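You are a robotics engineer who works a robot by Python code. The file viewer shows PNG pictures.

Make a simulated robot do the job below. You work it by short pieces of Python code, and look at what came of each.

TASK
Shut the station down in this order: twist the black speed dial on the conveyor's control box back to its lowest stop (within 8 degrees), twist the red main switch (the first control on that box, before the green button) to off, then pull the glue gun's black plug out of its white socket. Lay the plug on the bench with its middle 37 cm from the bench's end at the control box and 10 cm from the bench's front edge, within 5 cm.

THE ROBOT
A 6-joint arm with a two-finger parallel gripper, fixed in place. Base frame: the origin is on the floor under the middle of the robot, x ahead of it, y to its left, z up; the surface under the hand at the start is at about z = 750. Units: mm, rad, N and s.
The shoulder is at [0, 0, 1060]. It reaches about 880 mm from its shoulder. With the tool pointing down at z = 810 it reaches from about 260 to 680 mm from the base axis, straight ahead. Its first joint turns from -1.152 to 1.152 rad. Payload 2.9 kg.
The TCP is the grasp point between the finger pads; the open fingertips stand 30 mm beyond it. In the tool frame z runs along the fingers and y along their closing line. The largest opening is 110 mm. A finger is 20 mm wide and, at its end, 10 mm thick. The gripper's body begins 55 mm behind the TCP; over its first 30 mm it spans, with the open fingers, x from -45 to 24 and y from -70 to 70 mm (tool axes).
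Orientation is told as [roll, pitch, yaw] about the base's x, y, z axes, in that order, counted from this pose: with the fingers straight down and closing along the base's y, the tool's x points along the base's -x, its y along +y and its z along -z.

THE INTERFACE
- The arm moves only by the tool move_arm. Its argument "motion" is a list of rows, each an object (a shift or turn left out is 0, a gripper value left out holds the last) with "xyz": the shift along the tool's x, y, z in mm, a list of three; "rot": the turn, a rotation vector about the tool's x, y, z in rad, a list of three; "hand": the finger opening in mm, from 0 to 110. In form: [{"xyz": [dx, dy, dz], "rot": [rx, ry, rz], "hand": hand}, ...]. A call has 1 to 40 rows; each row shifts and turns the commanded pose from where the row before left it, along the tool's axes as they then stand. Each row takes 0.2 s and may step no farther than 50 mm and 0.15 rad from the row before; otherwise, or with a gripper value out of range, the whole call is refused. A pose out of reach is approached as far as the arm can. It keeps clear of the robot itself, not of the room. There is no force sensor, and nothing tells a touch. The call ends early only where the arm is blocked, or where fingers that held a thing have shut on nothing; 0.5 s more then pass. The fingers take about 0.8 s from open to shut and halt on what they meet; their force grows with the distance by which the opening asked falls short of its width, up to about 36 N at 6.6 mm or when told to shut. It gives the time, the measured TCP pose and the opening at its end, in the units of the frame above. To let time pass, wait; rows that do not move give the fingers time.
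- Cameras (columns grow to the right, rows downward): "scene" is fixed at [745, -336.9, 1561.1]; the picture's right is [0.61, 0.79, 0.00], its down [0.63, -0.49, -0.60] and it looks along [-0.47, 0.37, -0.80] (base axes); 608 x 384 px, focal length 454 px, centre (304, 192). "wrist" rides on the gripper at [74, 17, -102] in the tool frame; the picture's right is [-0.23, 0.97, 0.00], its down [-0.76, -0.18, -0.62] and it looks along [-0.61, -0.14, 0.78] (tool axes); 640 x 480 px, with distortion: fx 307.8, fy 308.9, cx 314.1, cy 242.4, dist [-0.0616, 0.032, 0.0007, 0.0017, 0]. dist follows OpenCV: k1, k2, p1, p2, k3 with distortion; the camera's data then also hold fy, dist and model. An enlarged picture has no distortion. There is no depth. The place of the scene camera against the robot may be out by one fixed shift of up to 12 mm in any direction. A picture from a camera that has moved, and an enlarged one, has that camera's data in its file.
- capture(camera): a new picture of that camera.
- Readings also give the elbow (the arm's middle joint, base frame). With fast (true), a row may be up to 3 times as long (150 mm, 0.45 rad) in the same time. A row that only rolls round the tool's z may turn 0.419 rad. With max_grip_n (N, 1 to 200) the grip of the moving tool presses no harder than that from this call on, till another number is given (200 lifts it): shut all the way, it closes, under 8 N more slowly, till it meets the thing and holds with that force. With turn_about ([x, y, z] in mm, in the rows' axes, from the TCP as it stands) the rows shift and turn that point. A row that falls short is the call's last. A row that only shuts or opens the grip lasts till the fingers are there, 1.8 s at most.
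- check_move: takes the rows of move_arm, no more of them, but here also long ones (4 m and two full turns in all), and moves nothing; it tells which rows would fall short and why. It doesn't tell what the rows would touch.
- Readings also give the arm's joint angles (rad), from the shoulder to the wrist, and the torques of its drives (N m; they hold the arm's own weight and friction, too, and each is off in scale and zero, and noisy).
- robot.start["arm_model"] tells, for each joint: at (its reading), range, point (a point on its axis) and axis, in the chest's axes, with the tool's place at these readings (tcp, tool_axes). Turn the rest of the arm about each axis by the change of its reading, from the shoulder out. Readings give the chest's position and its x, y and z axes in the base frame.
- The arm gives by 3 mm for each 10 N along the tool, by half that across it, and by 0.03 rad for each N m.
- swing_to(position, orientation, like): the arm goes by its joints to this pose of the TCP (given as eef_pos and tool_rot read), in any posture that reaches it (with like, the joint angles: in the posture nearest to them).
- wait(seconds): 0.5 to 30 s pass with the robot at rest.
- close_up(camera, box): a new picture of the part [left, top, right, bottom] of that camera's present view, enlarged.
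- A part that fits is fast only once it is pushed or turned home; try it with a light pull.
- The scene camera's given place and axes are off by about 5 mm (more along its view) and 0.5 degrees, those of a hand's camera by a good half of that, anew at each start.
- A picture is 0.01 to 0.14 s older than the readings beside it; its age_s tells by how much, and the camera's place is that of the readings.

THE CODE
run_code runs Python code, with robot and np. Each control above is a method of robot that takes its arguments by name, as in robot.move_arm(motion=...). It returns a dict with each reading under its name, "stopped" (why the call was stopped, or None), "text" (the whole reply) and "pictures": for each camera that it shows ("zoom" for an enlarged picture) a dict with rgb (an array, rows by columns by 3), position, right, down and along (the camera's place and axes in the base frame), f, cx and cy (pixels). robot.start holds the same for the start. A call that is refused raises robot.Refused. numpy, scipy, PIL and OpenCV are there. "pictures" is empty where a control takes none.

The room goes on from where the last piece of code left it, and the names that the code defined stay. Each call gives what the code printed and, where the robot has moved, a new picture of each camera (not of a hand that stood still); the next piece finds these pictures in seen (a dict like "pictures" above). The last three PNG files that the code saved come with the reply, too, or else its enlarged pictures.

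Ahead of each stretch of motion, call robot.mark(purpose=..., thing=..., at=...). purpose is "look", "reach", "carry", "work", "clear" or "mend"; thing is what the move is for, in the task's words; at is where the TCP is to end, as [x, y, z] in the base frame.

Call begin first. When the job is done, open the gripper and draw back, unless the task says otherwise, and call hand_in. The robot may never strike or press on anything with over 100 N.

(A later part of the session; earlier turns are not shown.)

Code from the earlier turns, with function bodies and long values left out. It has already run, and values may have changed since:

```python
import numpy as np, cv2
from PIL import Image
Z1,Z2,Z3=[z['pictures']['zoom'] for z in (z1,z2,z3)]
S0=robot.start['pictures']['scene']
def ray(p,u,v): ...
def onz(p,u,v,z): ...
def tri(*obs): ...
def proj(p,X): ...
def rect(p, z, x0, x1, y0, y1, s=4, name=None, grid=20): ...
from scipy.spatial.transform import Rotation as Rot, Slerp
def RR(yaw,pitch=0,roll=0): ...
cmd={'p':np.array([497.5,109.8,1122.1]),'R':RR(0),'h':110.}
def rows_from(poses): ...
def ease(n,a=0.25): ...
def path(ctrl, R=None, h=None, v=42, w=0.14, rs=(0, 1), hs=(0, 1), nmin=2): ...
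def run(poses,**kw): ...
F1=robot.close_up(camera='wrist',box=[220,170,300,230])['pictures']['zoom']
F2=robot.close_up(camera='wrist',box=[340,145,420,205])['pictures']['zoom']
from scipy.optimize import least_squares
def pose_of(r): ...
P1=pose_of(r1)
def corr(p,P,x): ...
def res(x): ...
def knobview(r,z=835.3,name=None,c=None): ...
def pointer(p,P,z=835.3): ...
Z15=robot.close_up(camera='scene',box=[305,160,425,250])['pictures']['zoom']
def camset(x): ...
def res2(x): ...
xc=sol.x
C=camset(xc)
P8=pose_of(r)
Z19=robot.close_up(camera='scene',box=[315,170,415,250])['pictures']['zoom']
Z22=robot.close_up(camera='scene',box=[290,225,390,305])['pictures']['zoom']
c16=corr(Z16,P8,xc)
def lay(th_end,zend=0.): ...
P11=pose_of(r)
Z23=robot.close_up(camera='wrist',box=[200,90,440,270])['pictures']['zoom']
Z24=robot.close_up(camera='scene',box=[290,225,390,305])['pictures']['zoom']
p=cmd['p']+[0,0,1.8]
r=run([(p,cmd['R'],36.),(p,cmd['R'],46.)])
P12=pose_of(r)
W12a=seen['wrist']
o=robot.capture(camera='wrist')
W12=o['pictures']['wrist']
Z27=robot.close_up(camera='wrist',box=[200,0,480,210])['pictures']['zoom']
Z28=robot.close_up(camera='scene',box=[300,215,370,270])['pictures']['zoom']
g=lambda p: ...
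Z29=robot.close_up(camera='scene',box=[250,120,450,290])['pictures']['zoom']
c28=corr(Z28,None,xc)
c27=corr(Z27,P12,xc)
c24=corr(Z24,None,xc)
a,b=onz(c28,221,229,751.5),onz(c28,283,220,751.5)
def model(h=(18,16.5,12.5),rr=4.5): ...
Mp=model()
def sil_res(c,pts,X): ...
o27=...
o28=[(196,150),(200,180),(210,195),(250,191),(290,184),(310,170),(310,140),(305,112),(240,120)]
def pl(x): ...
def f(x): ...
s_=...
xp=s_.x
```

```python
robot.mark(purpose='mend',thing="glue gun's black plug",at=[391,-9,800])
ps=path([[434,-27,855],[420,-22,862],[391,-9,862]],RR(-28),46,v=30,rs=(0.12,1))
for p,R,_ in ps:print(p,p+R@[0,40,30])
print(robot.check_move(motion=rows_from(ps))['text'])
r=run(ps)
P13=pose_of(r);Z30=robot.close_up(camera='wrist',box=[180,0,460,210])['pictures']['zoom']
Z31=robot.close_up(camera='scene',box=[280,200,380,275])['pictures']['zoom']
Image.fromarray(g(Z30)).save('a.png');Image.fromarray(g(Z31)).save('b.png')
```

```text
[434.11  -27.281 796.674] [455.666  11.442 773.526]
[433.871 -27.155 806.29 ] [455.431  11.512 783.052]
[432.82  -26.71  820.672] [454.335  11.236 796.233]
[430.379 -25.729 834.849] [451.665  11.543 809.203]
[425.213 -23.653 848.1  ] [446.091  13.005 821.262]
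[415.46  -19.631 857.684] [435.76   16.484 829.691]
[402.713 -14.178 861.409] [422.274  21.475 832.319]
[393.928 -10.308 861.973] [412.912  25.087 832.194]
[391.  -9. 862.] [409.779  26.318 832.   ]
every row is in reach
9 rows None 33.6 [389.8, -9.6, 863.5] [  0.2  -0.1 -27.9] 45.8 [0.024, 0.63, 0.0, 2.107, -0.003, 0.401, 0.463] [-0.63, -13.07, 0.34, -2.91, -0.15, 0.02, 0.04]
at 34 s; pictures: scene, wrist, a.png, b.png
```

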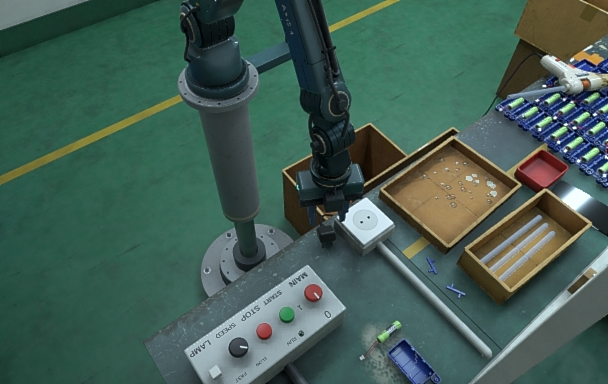

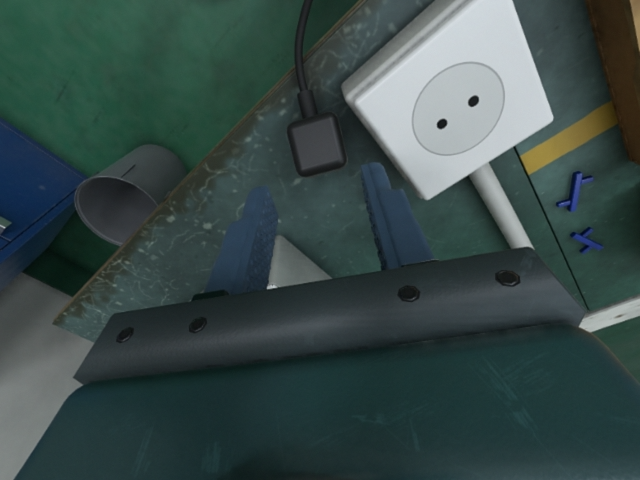

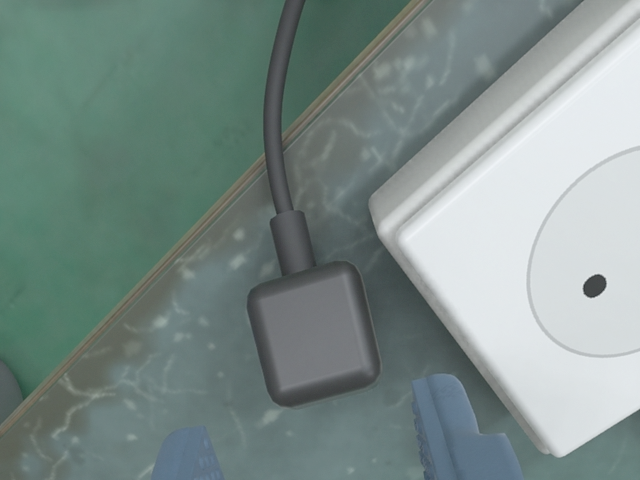

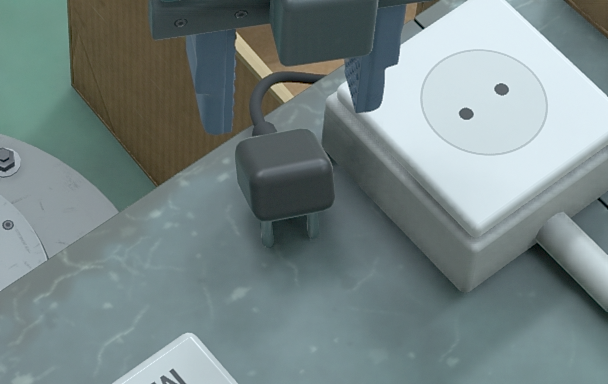

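```python
c30=corr(Z30,P13,xc);c31=corr(Z31,None,xc);W13=seen['wrist']
o30=[(248,296),(256,340),(268,392),(283,406),(330,396),(368,386),(380,372),(372,325),(361,274),(346,261),(270,279),(255,286)]
o31=[(236,150),(239,180),(248,205),(260,220),(290,217),(322,211),(333,200),(332,170),(320,145),(305,129),(280,131),(243,140)]
def f(x):
    Mp=model(h=x[5:8]);X=pl(x).apply(Mp)+x[:3]
    pins=pl(x).apply([[0,-9.5,-x[8]],[0,9.5,-x[8]]])+x[:3]
    return np.r_[sil_res(c27,o27,X)/8,sil_res(c30,o30,X)/3,sil_res(c31,o31,X)/2,(proj(c31,pins[0])-(268,244))/2,(proj(c31,pins[1])-(313,236))/2]
J=lambda f,n:lambda x:np.array([(f(x+e*0.1)-f(x-e*0.1))/0.2 for e in np.eye(n)]).T
s_=least_squares(f,[391,-8,776,-28,-30,18,16.5,12.5,31],jac=J(f,9));print(s_.x,s_.cost);xp=s_.x
print('pins',pl(xp).apply([[0,-9.5,-xp[8]],[0,9.5,-xp[8]]])+xp[:3],'relief',pl(xp).apply([-34,0,-5])+xp[:3],'rear edge',pl(xp).apply([-18,0,-12.5])+xp[:3])
def trace(ca,pa,cb,pb):
    pb=np.array(pb,float);t=np.linspace(0,len(pb)-1,200);B=np.c_[np.interp(t,range(len(pb)),pb[:,0]),np.interp(t,range(len(pb)),pb[:,1])]
    for a in pa:
        best=min((tri((ca,*a),(cb,*b)) for b in B),key=lambda t:t[1][0]);print(a,best)
trace(c31,[(262,124),(257,110),(257,96),(263,84),(275,77),(295,77),(320,79)],c30,[(286,213),(277,180),(273,140),(274,100),(281,55),(295,0),(315,-50)])
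print('socket lead');trace(C['Z2'],[(250,115),(235,98),(220,87),(205,79)],C['W7'],[(304,100),(297,65),(296,40),(300,18),(305,0),(315,-30)])
```

```text
[390.866  -7.836 777.453 -26.236 -28.004  17.466  16.462  10.882  30.616] 3.2602479249868854
pins [[399.56  -22.712 750.421]
 [407.96   -5.669 750.421]] relief [366.045   4.397 757.074] rear edge [381.875  -3.405 757.965]
(262, 124) (array([359.7,   7. , 762. ]), [0.0, 0.0])
(257, 110) (array([350.1,  12.4, 755.8]), [0.0, 0.0])
(257, 96) (array([344.5,  17.1, 755.2]), [0.1, 0.1])
(263, 84) (array([353.8,  11.5, 780.3]), [0.0, 0.0])
(275, 77) (array([327.8,  41.7, 727.6]), [0.0, 0.0])
(295, 77) (array([326.1,  51.8, 716.7]), [2.4, 2.4])
(320, 79) (array([329.9,  55.7, 717. ]), [7.9, 7.9])
socket lead
(250, 115) (array([384.7,  68.6, 809.8]), [0.1, 0.1])
(235, 98) (array([374.2,  69.2, 810.3]), [0.0, 0.0])
(220, 87) (array([363.5,  70.7, 805.3]), [0.0, 0.0])
(205, 79) (array([346.4,  78.8, 786.1]), [0.0, 0.0])
at 34 s; pictures: none, as the robot has not moved
```

```python
S13=robot.capture(camera='scene')['pictures']['scene']
d=np.abs(S13['rgb'].astype(float)-S0['rgb']).mean(2)
up=lambda a:cv2.resize(a,None,fx=2.5,fy=2.5,interpolation=cv2.INTER_CUBIC)
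Image.fromarray(np.hstack([up(g(S0)[20:240,340:600]),up(g(S13)[20:240,340:600])])).save('a.png')
Z32=robot.close_up(camera='scene',box=[440,25,608,150])['pictures']['zoom'];Z33=robot.close_up(camera='scene',box=[330,110,490,220])['pictures']['zoom']
Image.fromarray(np.hstack([g(Z32),g(Z33)])).save('b.png')
Z34=robot.close_up(camera='wrist',box=[240,0,400,120])['pictures']['zoom'];Z35=robot.close_up(camera='scene',box=[305,203,355,245])['pictures']['zoom']
Image.fromarray(np.hstack([g(Z34)[:384],g(Z35)])).save('c.png')
```

```text
at 34 s; pictures: a.png, b.png, c.png
```

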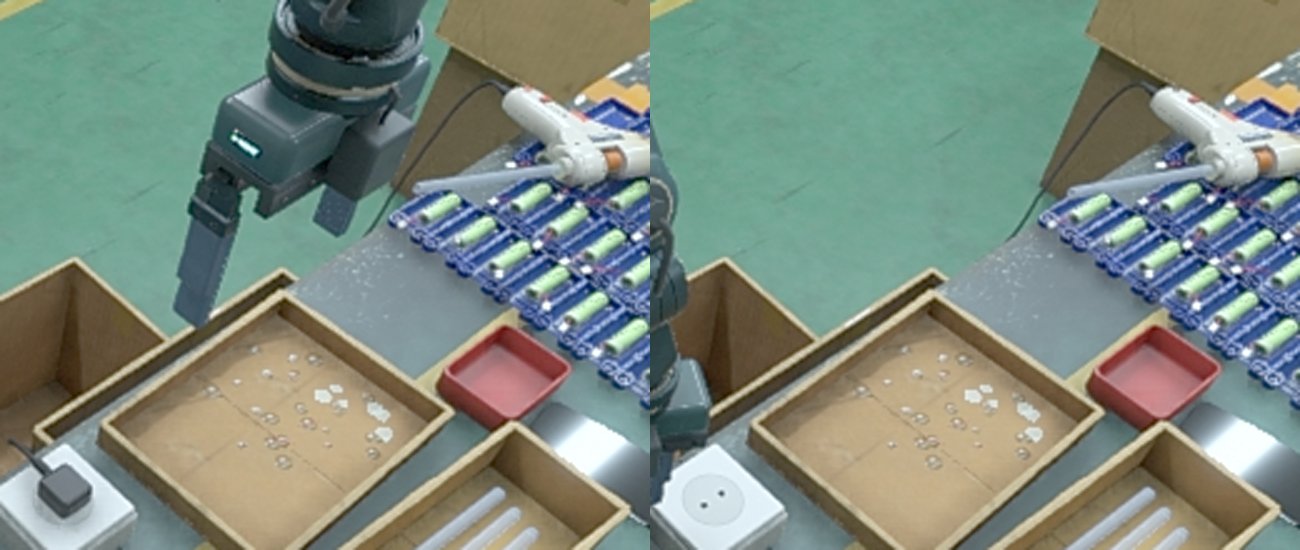

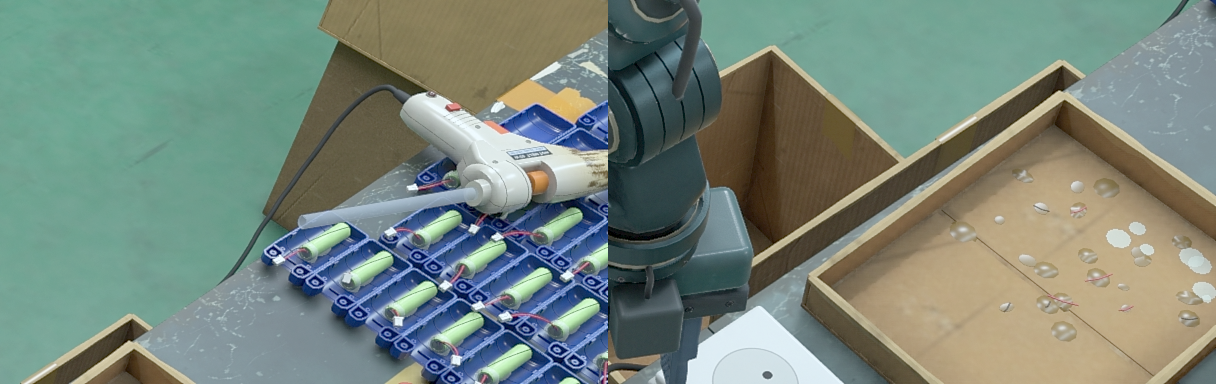

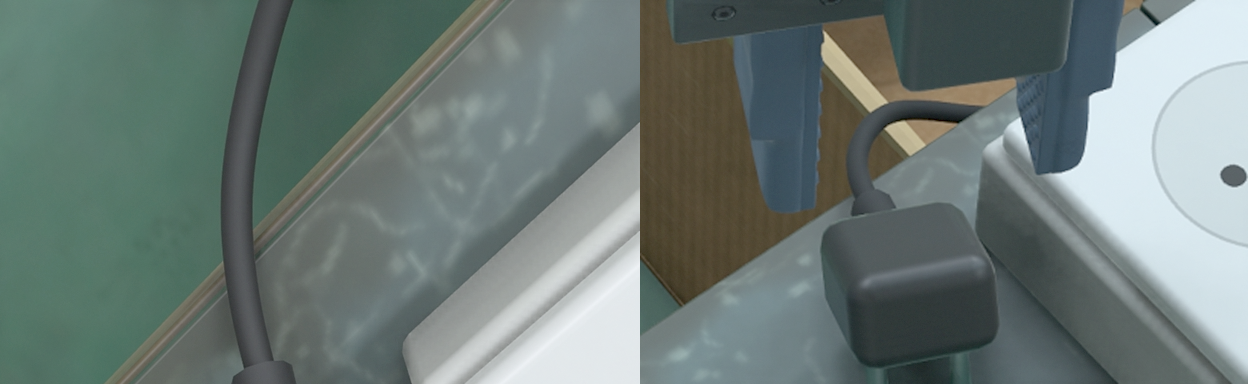

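```python
up=lambda a,k=8:cv2.resize(a,None,fx=k,fy=k,interpolation=cv2.INTER_CUBIC)
A=up(g(S0)[45:125,480:555]);B=up(g(S13)[45:125,480:555]);Cc=np.dstack([A[...,1],B[...,1],B[...,1]])
Image.fromarray(np.hstack([A,B,Cc])).save('a.png')
Image.fromarray(np.hstack([g(Z2),g(Z15)])).save('b.png')
Image.fromarray(np.hstack([g(Z19),g(Z22)])).save('c.png')
print(onz(corr(S13,None,xc),543,59,800))
```

```text
[333.652 798.508 800.   ]
at 34 s; pictures: a.png, b.png, c.png
```

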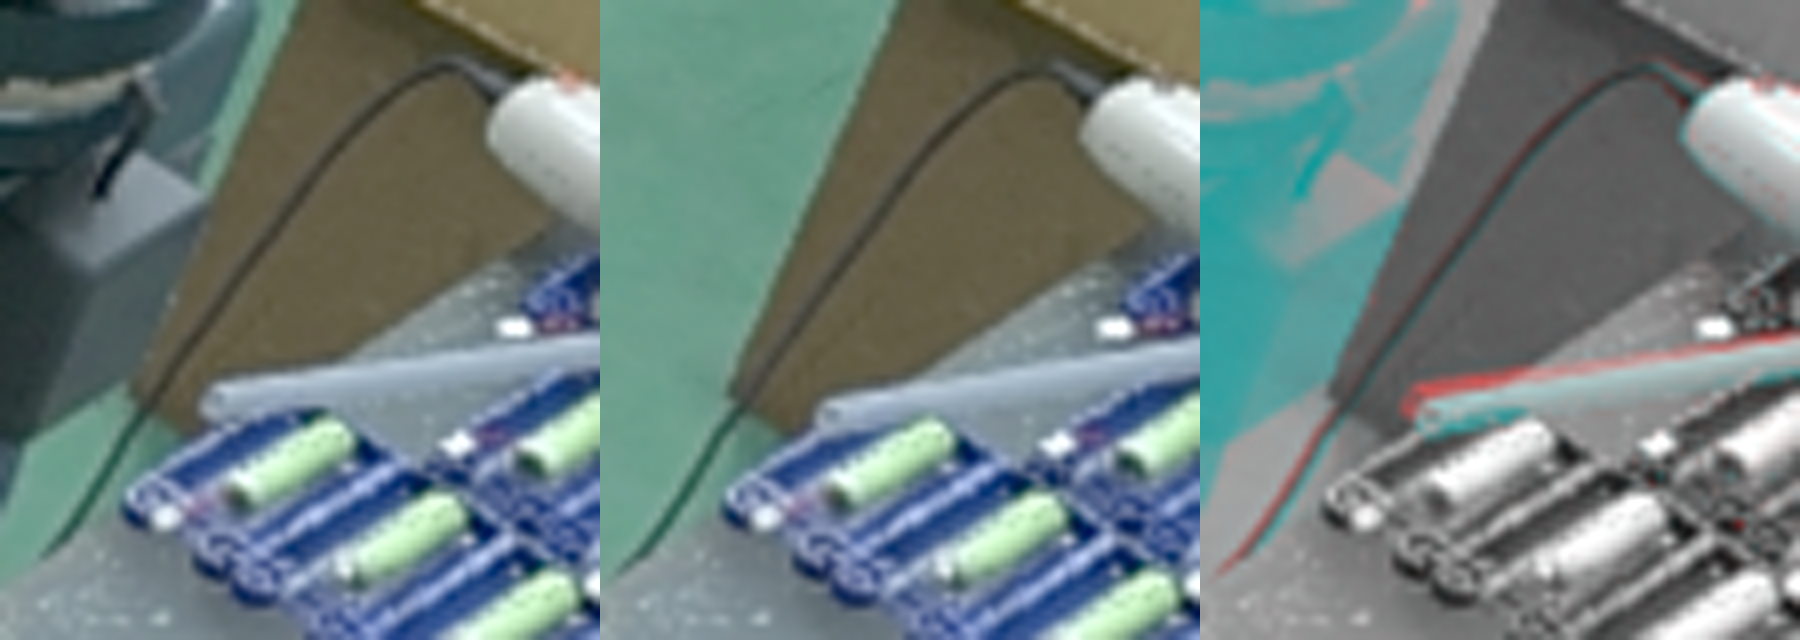

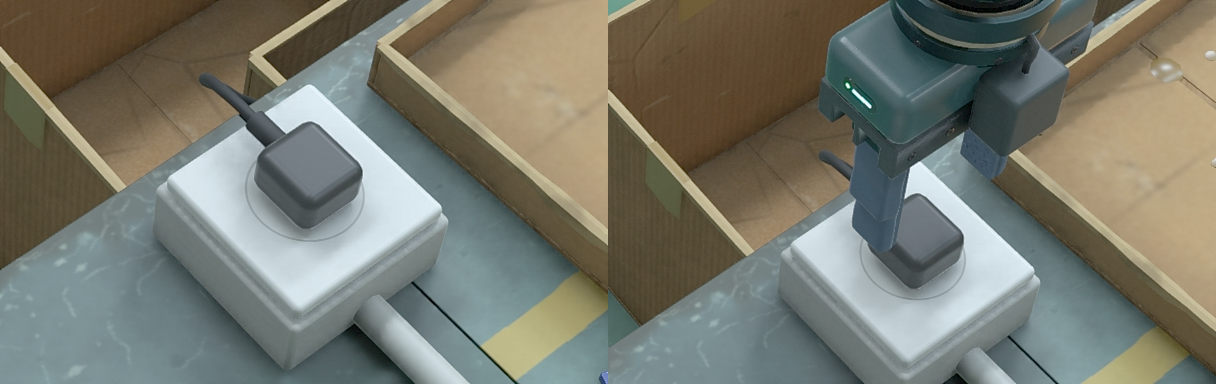

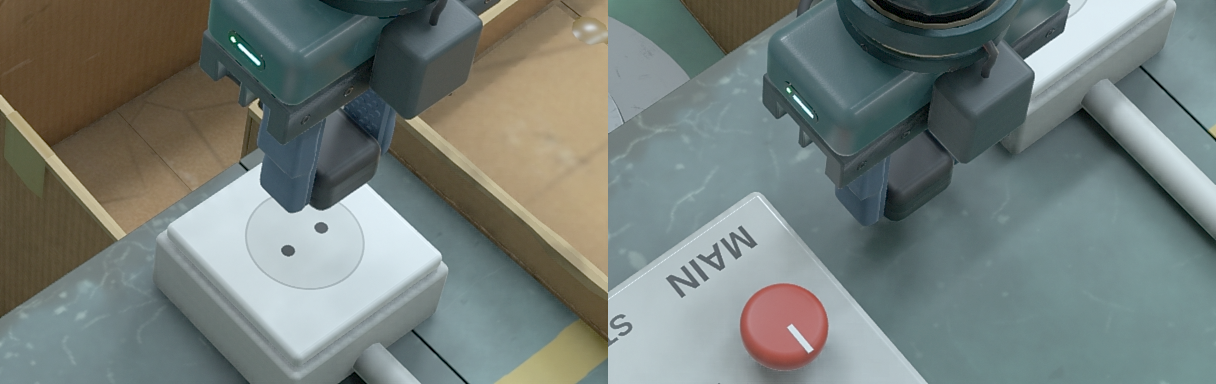

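```python
c32=corr(Z32,None,xc)
for X in (310,335,360):
    out=[]
    for uv in [(408,97),(388,88),(365,96),(340,120),(310,160),(280,200),(255,238),(232,272),(220,283)]:
        o,d=ray(c32,*uv);out.append((o+d*(X-o[0])/d[0])[1:].round())
    print(X,np.array(out).tolist())
c35=corr(Z35,None,xc);c34=corr(Z34,P13,xc)
trace(c35,[(228,192),(220,170),(218,150),(225,130),(240,115),(265,108),(300,110),(335,114)],c34,[(260,365),(248,310),(238,250),(237,190),(245,120),(258,60),(276,0),(300,-60),(330,-120)])
for X in (315,330):
    print(X,[ (lambda o,d:(o+d*(X-o[0])/d[0])[1:].round().tolist())(*ray(c35,*uv)) for uv in [(240,115),(265,108),(300,110),(335,114)]])
import os;print(sorted(os.listdir('.')))
```

```text
310 [[855.0, 769.0], [801.0, 802.0], [761.0, 812.0], [733.0, 800.0], [709.0, 768.0], [685.0, 735.0], [669.0, 700.0], [653.0, 667.0], [638.0, 662.0]]
335 [[786.0, 814.0], [735.0, 846.0], [697.0, 855.0], [671.0, 844.0], [649.0, 814.0], [626.0, 783.0], [611.0, 749.0], [595.0, 719.0], [582.0, 714.0]]
360 [[717.0, 860.0], [670.0, 890.0], [634.0, 898.0], [609.0, 887.0], [589.0, 859.0], [568.0, 830.0], [553.0, 799.0], [538.0, 770.0], [525.0, 765.0]]
(228, 192) (array([358.4,   7.7, 760.6]), [0.0, 0.0])
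(220, 170) (array([350.1,  12.3, 755.6]), [0.0, 0.0])
(218, 150) (array([343. ,  17.8, 750.3]), [0.1, 0.1])
(225, 130) (array([349.2,  13.9, 769.7]), [0.0, 0.0])
(240, 115) (array([357.9,  10.4, 789.2]), [0.0, 0.0])
(265, 108) (array([325.7,  47.7, 720.6]), [0.0, 0.0])
(300, 110) (array([325. ,  57. , 710.6]), [2.4, 2.4])
(335, 114) (array([327.9,  60.2, 710. ]), [6.7, 6.7])
315 [[49.0, 704.0], [58.0, 699.0], [70.0, 687.0], [82.0, 674.0]]
330 [[36.0, 733.0], [44.0, 729.0], [56.0, 718.0], [68.0, 705.0]]
['.link', '.mark', '.new', '.shown', 'a.png', 'b.png', 'c.png', 'now.json', 'pics', 'printed.txt']
at 34 s; pictures: none, as the robot has not moved
```

```python
fs=sorted(f_ for f_ in os.listdir('pics') if 'scene' in f_);print(fs)
T=[]
for f_ in fs:
    a=np.array(Image.open('pics/'+f_).convert('RGB'))[45:125,480:575];a=up((255*(a/255.)**.6).astype('u1'),3);cv2.putText(a,f_[:3],(5,15),0,.5,(255,255,0));cv2.line(a,(76,0),(76,240),(255,0,0),1);T.append(a)
while len(T)%5:T.append(T[0]*0)
Image.fromarray(np.vstack([np.hstack(T[i:i+5]) for i in range(0,len(T),5)])).save('a.png')
```

```text
['000_scene.json', '000_scene.png', '001_scene.json', '001_scene.png', '010_scene.json', '010_scene.png', '015_scene.json', '015_scene.png', '019_scene.json', '019_scene.png', '022_scene.json', '022_scene.png', '026_scene.json', '026_scene.png', '029_scene.json', '029_scene.png', '036_scene.json', '036_scene.png', '040_scene.json', '040_scene.png', '044_scene.json', '044_scene.png', '054_scene.json', '054_scene.png', '056_scene.json', '056_scene.png', '058_scene.json', '058_scene.png', '062_scene.json', '062_scene.png', '066_scene.json', '066_scene.png', '075_scene.json', '075_scene.png', '076_scene.json', '076_scene.png']
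Traceback (most recent call last):
  File "code34", line 5, in <module>
    a=np.array(Image.open('pics/'+f_).convert('RGB'))[45:125,480:575];a=up((255*(a/255.)**.6).astype('u1'),3);cv2.putText(a,f_[:3],(5,15),0,.5,(255,255,0));cv2.line(a,(76,0),(76,240),(255,0,0),1);T.append(a)
               ~~~~~~~~~~^^^^^^^^^^^^
PIL.UnidentifiedImageError: cannot identify image file 'pics/000_scene.json'
at 34 s; pictures: none, as the robot has not moved
```

```python
fs=[f_ for f_ in fs if f_.endswith('png')]
T=[]
for f_ in fs:
    a=np.array(Image.open('pics/'+f_).convert('RGB'))[45:125,480:575];a=up((255*(a/255.)**.6).astype('u1'),3);cv2.putText(a,f_[:3],(5,15),0,.5,(255,255,0));cv2.line(a,(76,0),(76,240),(255,0,0),1);T.append(a)
while len(T)%5:T.append(T[0]*0)
Image.fromarray(np.vstack([np.hstack(T[i:i+5]) for i in range(0,len(T),5)])).save('a.png')
```

```text
at 34 s; pictures: a.png
```

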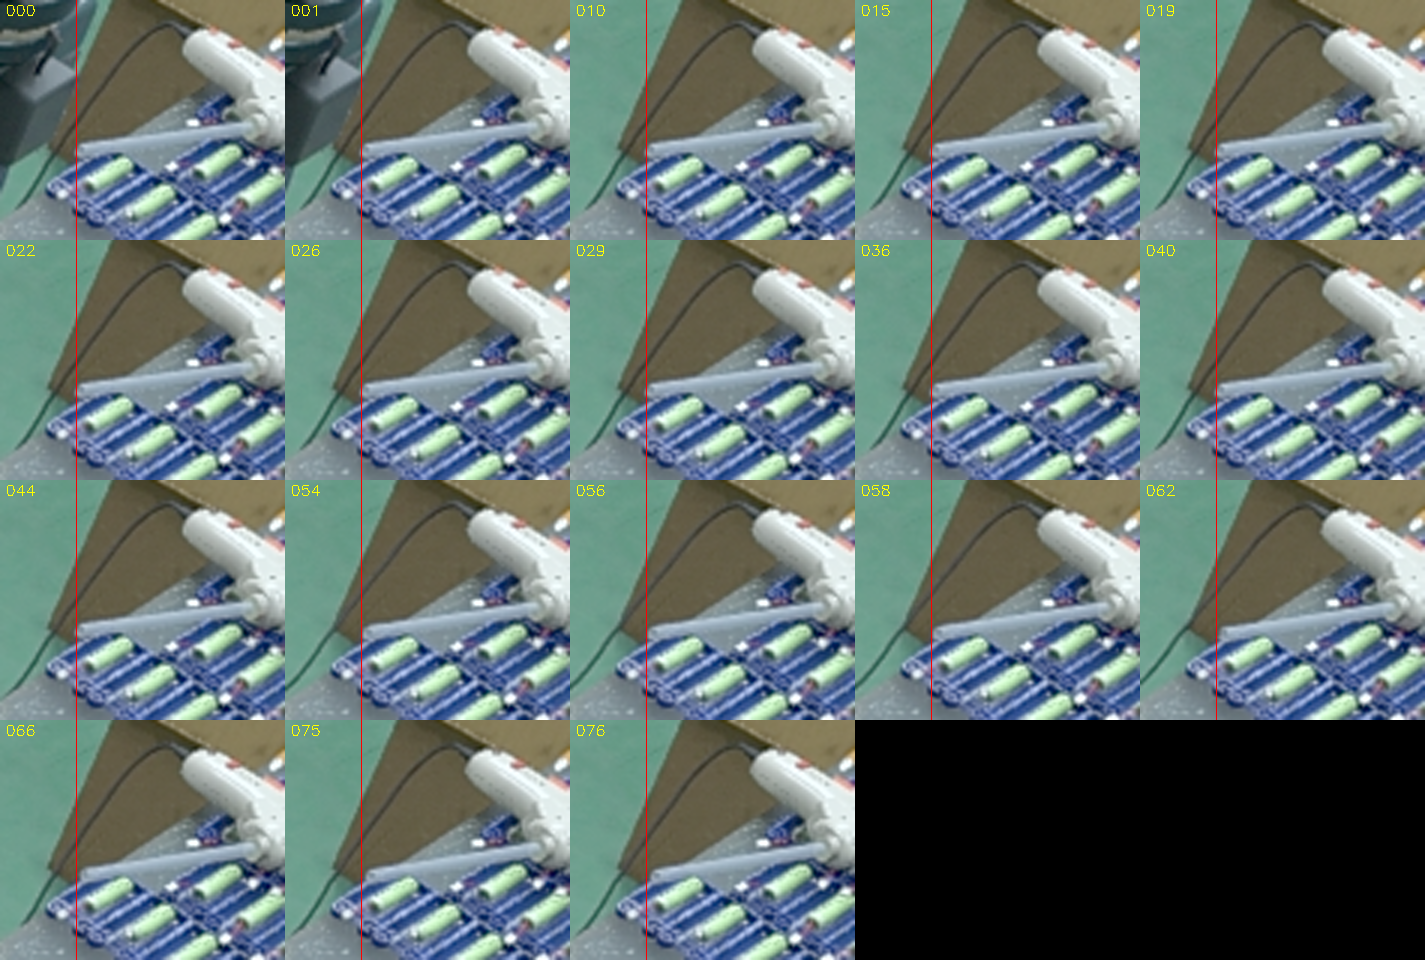

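```python
def ontool(c,P,uv,X):
    o,d=ray(c,*uv);o=P[1].T@(o-P[0]);d=P[1].T@d;return (o+d*(X-o[0])/d[0]).round(1)
cF2=corr(F2,P1,xc);cF1=corr(F1,P1,xc)
for X in (8,10):
    print('right',[ontool(cF2,P1,uv,X)[1:].tolist() for uv in [(198,158),(250,147),(340,137),(385,180),(415,255),(447,344),(540,345),(600,470)]])
    print('left',[ontool(cF1,P1,uv,X)[1:].tolist() for uv in [(349,133),(300,140),(225,165),(190,225),(160,320),(143,390),(50,432)]])
cW13=corr(W13,P13,xc)
print('socket base corner',onz(c31,467,291,750),onz(c31,324,157,750),tri((c31,326,100),(c30,369,203)),tri((c31,471,246),(c30,543,452)))
a=rect(c30,786,340,440,-50,50,6,None,10);b=rect(c31,786,340,440,-50,50,6,None,10)
Image.fromarray((255*(np.hstack([a,b])/255.)**.6).astype('u1')).save('a.png')
# how the same fit sees the plug when it was centred in the grip
print('plug centre in tool now',P13[1].T@(xp[:3]-P13[0]))
print('gripped plug sides',ontool(c16,P8,(204,245),15),ontool(c16,P8,(393,222),15),ontool(c16,P8,(240,372),-14),ontool(c16,P8,(410,345),-14))
```

```text
right [[27.3, 30.4], [30.5, 30.4], [35.9, 29.1], [37.3, 22.4], [37.2, 12.8], [37.0, 2.7], [41.3, 0.8], [41.3, -11.4]]
left [[-25.3, 30.1], [-28.7, 30.6], [-33.7, 29.3], [-34.7, 22.1], [-34.4, 11.0], [-33.9, 3.4], [-39.0, 0.9]]
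right [[27.0, 26.2], [30.2, 26.2], [35.3, 25.0], [36.8, 18.5], [36.7, 9.2], [36.4, -0.6], [40.6, -2.5], [40.6, -14.3]]
left [[-24.0, 26.0], [-27.3, 26.4], [-32.2, 25.2], [-33.2, 18.2], [-32.9, 7.4], [-32.4, 0.1], [-37.3, -2.4]]
socket base corner [464.408  26.52  750.   ] [382.025  22.091 750.   ] (array([373.6,  26.8, 777.9]), [1.1, 1.1]) (array([463.5,  24.2, 786.6]), [0.1, 0.1])
plug centre in tool now [-0.03   1.714 86.055]
gripped plug sides [ 15.  -16.8  17.1] [15.  15.8 10.8] [-14.  -18.8  18.9] [-14.   14.9  17.2]
at 34 s; pictures: a.png
```

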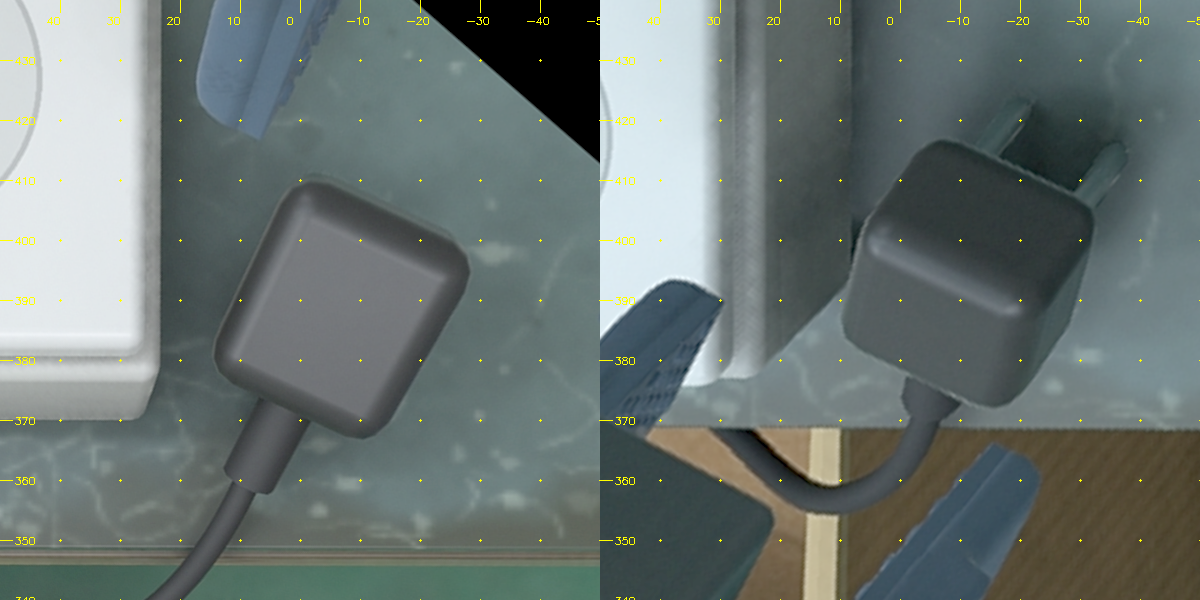

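```python
G2=np.array([397.1,-11.3,801.])
robot.mark(purpose='mend',thing="glue gun's black plug",at=list(G2))
r=run(path([[G2[0],G2[1],845],[G2[0],G2[1],828]],RR(-26.2),39,v=20))
P14=pose_of(r);Z36=robot.close_up(camera='wrist',box=[220,90,440,255])['pictures']['zoom']
Z37=robot.close_up(camera='scene',box=[295,200,365,255])['pictures']['zoom']
Image.fromarray(g(Z36)).save('a.png');Image.fromarray(g(Z37)).save('b.png')
print(P14[1].T@(xp[:3]-P14[0]))
```

```text
2 rows None 34.6 [396.5, -10.7, 828.7] [ -0.1   0.  -26.1] 38.9 [0.028, 0.728, 0.0, 2.077, 0.002, 0.339, 0.426] [-0.41, -12.57, 0.26, -2.71, -0.03, -0.01, 0.05]
[ 6.32   0.199 51.247]
at 35 s; pictures: scene, wrist, a.png, b.png
```

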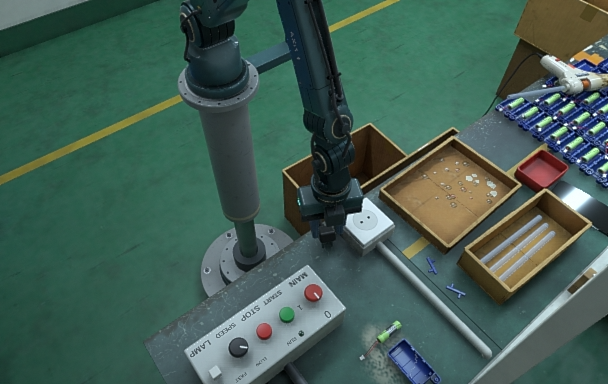

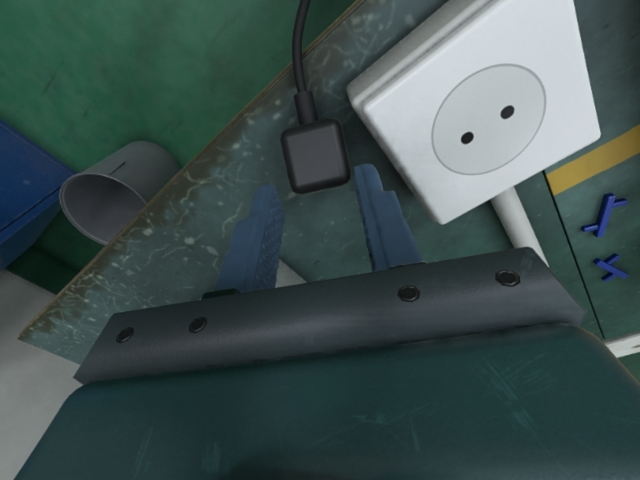

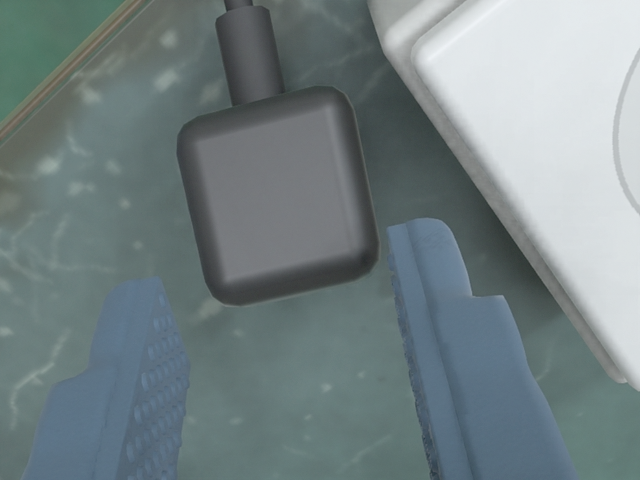

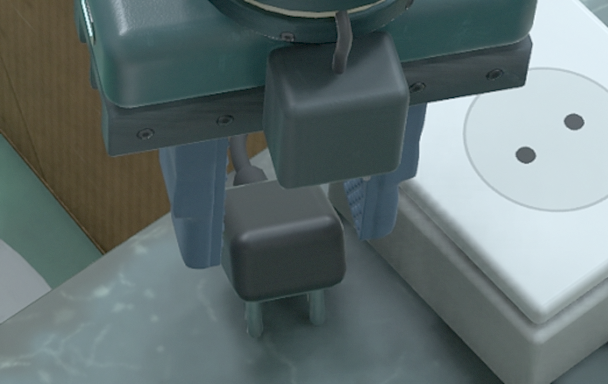

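```python
c36=corr(Z36,P14,xc)
T_=lambda X:(P14[1].T@(X-P14[0])).round(1)
print('plug',T_(onz(c36,207,282,790)),T_(onz(c36,378,245,791)))
print('tips',T_(onz(c36,160,280,798.7)),T_(onz(c36,388,227,798.7)),'outer',onz(c36,452,228,800.5),'socket edge',onz(c36,500,222,786),onz(c36,420,110,786))
```

```text
plug [ -0.5 -15.9  38.7] [ 0.2 16.9 37.7]
tips [  6.2 -22.1  30. ] [ 7. 19. 30.] outer [404.777  18.038 800.5  ] socket edge [416.602  23.705 786.   ] [389.986  23.522 786.   ]
at 35 s; pictures: none, as the robot has not moved
```

```python
G2=np.array([397.5,-10.6,801.])
r=run([(np.array([G2[0],G2[1],z]),cmd['R'],None) for z in (823,814,806,801)]+[(G2,cmd['R'],0)],max_grip_n=20)
P15=pose_of(r);Z38=robot.close_up(camera='wrist',box=[200,80,440,260])['pictures']['zoom']
Z39=robot.close_up(camera='scene',box=[295,200,365,255])['pictures']['zoom']
Image.fromarray(g(Z38)).save('a.png');Image.fromarray(g(Z39)).save('b.png')
```

```text
5 rows None 36.7 [398.0, -9.8, 801.2] [ -0.1   0.  -26.1] 33.1 [0.023, 0.799, 0.0, 2.063, 0.002, 0.281, 0.431] [-0.47, -13.64, 0.33, -2.46, -0.14, 0.06, 0.03]
at 37 s; pictures: scene, wrist, a.png, b.png
```

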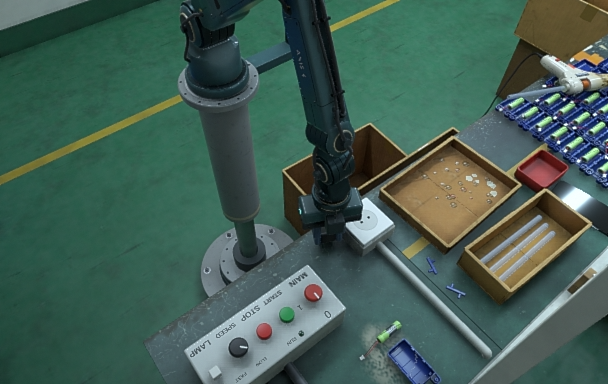

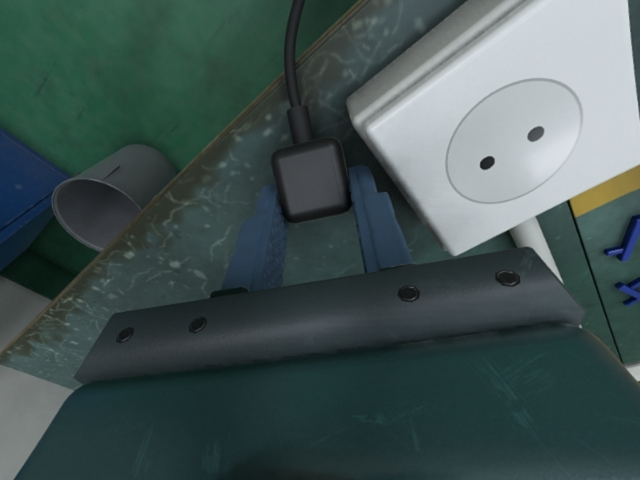

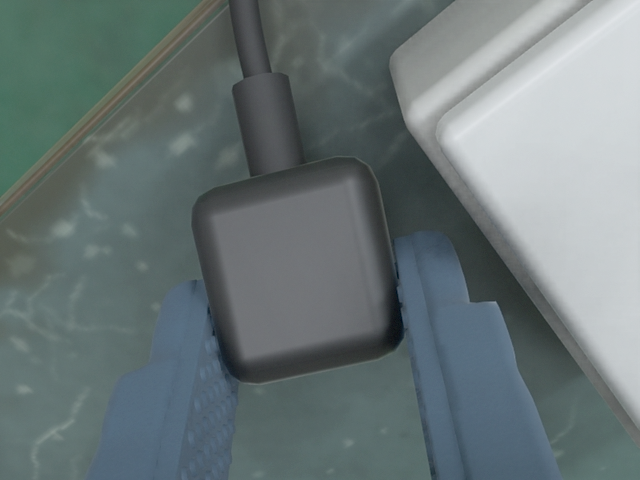

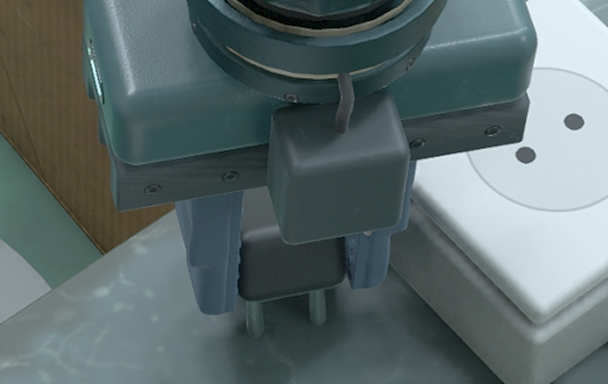

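```python
robot.mark(purpose='mend',thing="glue gun's black plug",at=[465,-41,801])
ps=path([[400,-14,808],[440,-30,805],[478,-50,804]],RR(-33),v=16)
r=run(ps)
P16=pose_of(r);Z40=robot.close_up(camera='wrist',box=[160,0,480,240])['pictures']['zoom']
Z41=robot.close_up(camera='scene',box=[280,200,390,300])['pictures']['zoom']
Image.fromarray(g(Z40)).save('a.png');Image.fromarray(g(Z41)).save('b.png')
a=rect(corr(Z40,P16,xc),754,330,500,-90,70,3.5,None,20);b=rect(corr(Z41,None,xc),754,330,500,-90,70,3.5,None,20)
Image.fromarray((255*(np.hstack([a,b])/255.)**.6).astype('u1')).save('c.png')
```

```text
8 rows None 38.6 [478.4, -48.5, 804.6] [  0.1   0.2 -32.7] 33.0 [0.103, 0.897, 0.0, 1.745, -0.002, 0.499, 0.469] [-0.08, -15.6, 0.46, -4.25, 0.09, -0.15, 0.01]
at 39 s; pictures: scene, wrist, a.png, b.png, c.png
```

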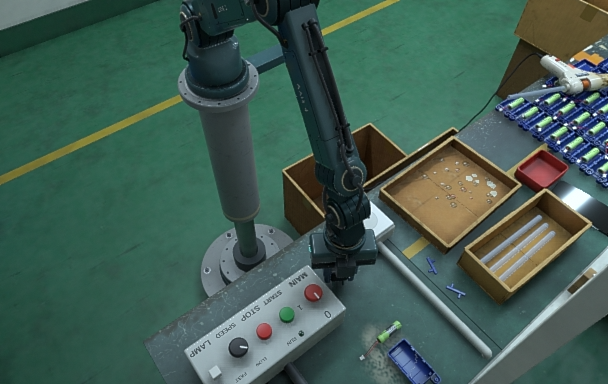

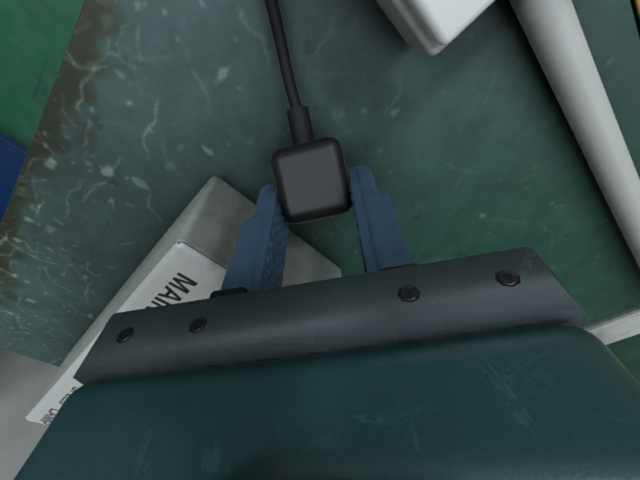

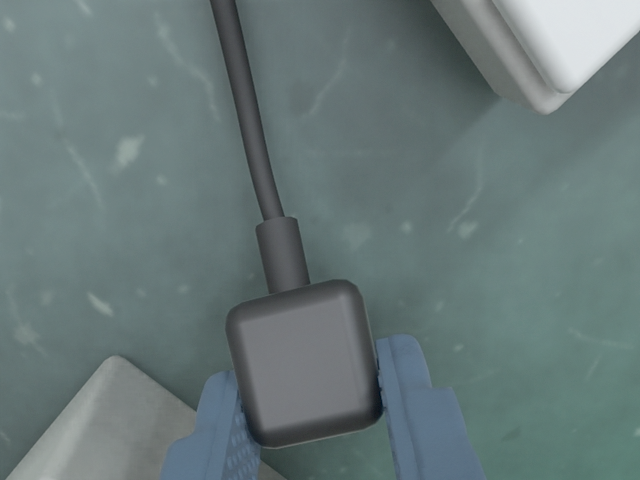

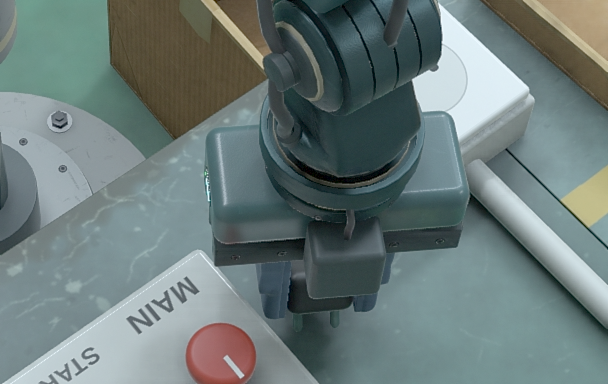

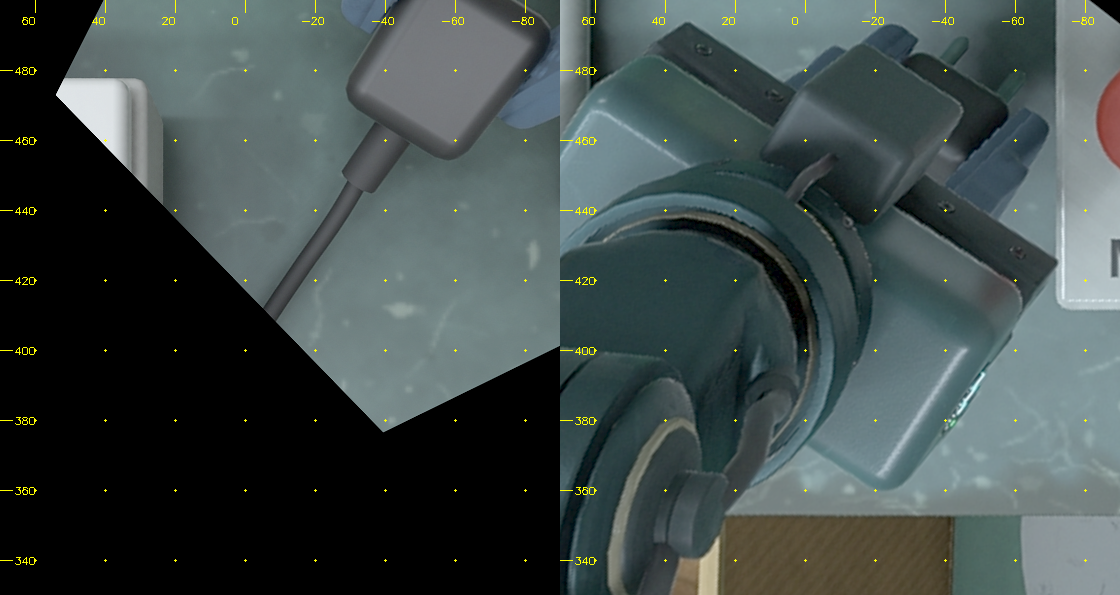

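```python
r=run(path([[470,-44.4,802.5],[465.7,-41.4,800.5]],RR(-35),v=6))
P17=pose_of(r);Z42=robot.close_up(camera='wrist',box=[160,0,480,240])['pictures']['zoom']
Image.fromarray(np.hstack([g(Z40),g(Z42)])).save('a.png')
```

```text
4 rows None 40.2 [465.8, -40.2, 802.7] [  0.    0.1 -34.8] 33.0 [0.086, 0.885, 0.0, 1.796, 0.002, 0.461, 0.522] [-0.72, -14.82, 0.26, -3.67, -0.13, 0.04, 0.12]
at 40 s; pictures: scene, wrist, a.png
```

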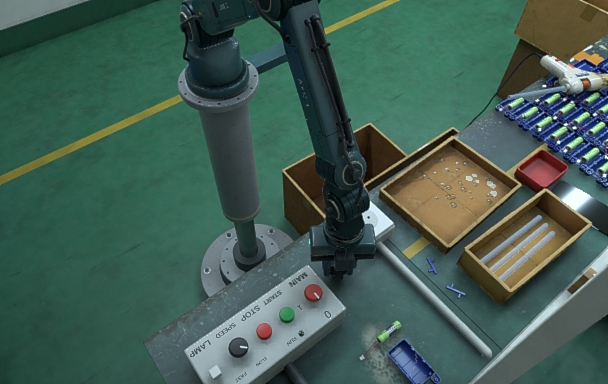

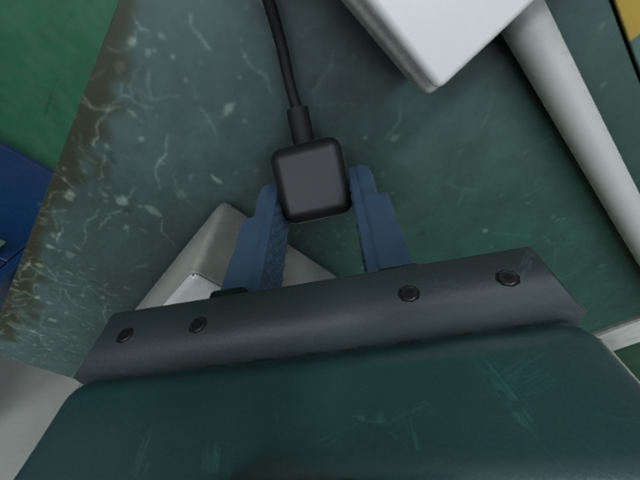

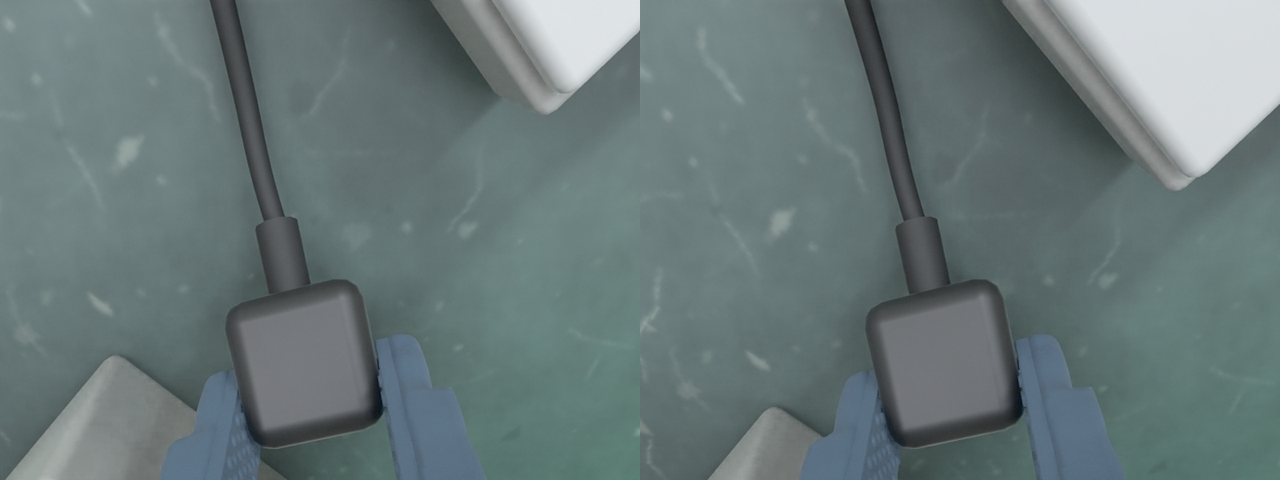

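```python
robot.mark(purpose='clear',thing="glue gun's black plug",at=[466,-41,930])
r=run([(cmd['p']+[0,0,0.5],cmd['R'],38.)],max_grip_n=5)
P18=pose_of(r);Z43=robot.close_up(camera='wrist',box=[160,0,480,240])['pictures']['zoom']
Image.fromarray(np.hstack([g(Z42),g(Z43)])).save('a.png')
```

```text
1 rows None 41.0 [466.5, -40.7, 803.0] [  0.    0.1 -34.8] 38.3 [0.086, 0.883, 0.0, 1.796, 0.0, 0.463, 0.522] [-0.44, -15.57, 0.2, -3.23, -0.06, -0.01, 0.05]
at 42 s; pictures: scene, wrist, a.png
```

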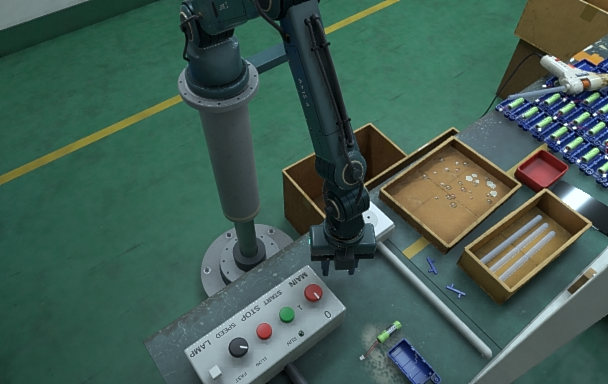

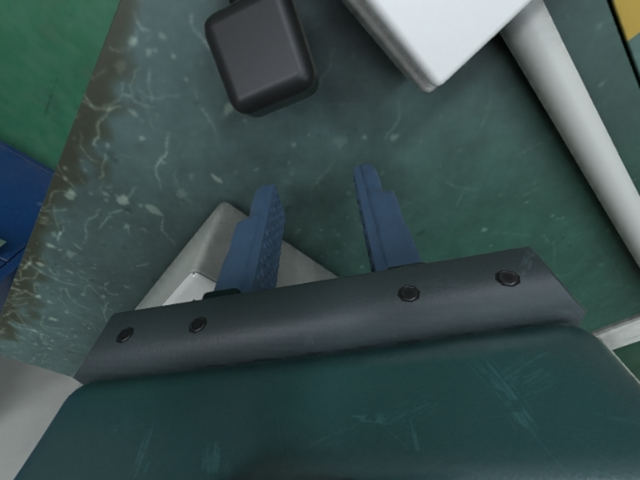

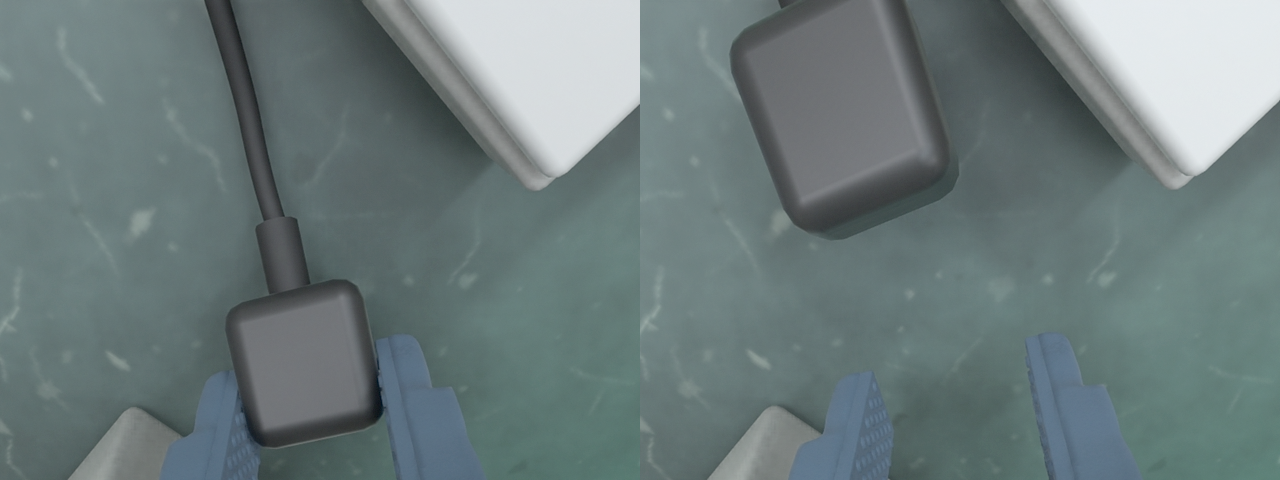

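```python
Z44=robot.close_up(camera='wrist',box=[160,0,480,240])['pictures']['zoom'];c44=corr(Z44,P18,xc)
print(np.abs(Z44['rgb'].astype(float)-Z43['rgb']).mean())
o44=[(u-640,v) for u,v in [(731,50),(734,80),(760,150),(785,213),(802,231),(835,240),(885,220),(935,198),(957,178),(952,135),(930,65),(910,8),(765,15),(742,30)]]
Mp=model(h=xp[5:8]);dims=xp[5:9].copy()
def f(x):
    X=pl(x).apply(Mp)+x[:3];pins=pl(x).apply([[0,0,-dims[3]]])+x[:3]
    return np.r_[sil_res(c44,o44,X)/4,(pins[0,2]-750.4)/1]
s_=least_squares(f,[414,-11,777,-30,-28],jac=J(f,5));print(s_.x,s_.cost,np.hypot(s_.x[0]-450,s_.x[1]+30));xq=s_.x
cW=corr(W13,P13,xc);print('corner',onz(cW,53,322,750),onz(C['W3'],29,89,750),onz(C['Z5'],93,228,750),'edge',onz(c30,5,440,750),onz(c30,425,2,750),onz(c30,414,0,750))
```

```text
5.435388454861111
[411.711 -10.168 780.168 -28.137 -20.038] 2.8363275462967454 43.12088506504895
corner [ 350.572 -397.531  750.   ] [ 350.561 -399.079  750.   ] [ 350.996 -400.167  750.   ] edge [ 353.042 -127.     750.   ] [351.373  63.376 750.   ] [349.204  61.493 750.   ]
at 42 s; pictures: 099_zoom.png
```

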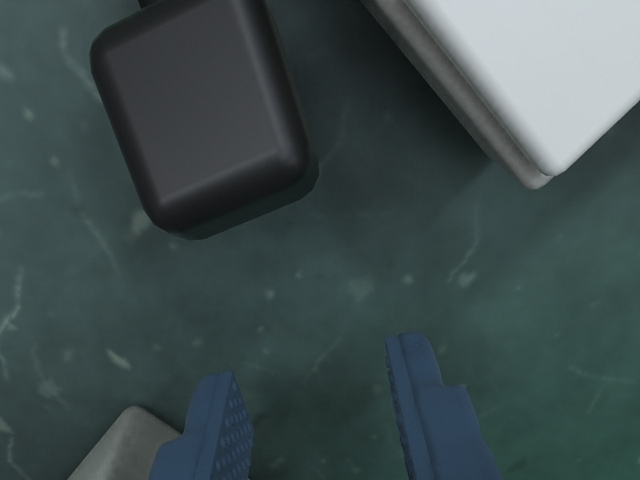

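```python
robot.mark(purpose='mend',thing="glue gun's black plug",at=[417,-13,802])
ps=path([[466,-41,845],[450,-32,848],[417,-13,842]],RR(-28),39,v=22,rs=(0.2,1))
print(np.array([p[0] for p in ps]))
r=run(ps)
P19=pose_of(r);Z45=robot.close_up(camera='wrist',box=[170,0,470,225])['pictures']['zoom']
Z46=robot.close_up(camera='scene',box=[300,205,370,260])['pictures']['zoom']
Image.fromarray(g(Z45)).save('a.png');Image.fromarray(g(Z46)).save('b.png')
```

```text
[[465.626 -41.278 807.201]
 [463.232 -39.694 825.533]
 [453.936 -34.232 840.182]
 [438.395 -25.294 844.316]
 [422.319 -16.061 842.907]
 [417.    -13.    842.   ]]
6 rows None 43.6 [417.9, -11.5, 843.9] [  0.1  -0.2 -27.8] 38.3 [0.026, 0.717, 0.0, 2.005, 0.002, 0.414, 0.461] [0.15, -13.28, 0.5, -3.03, -0.15, 0.11, 0.06]
at 44 s; pictures: scene, wrist, a.png, b.png
```

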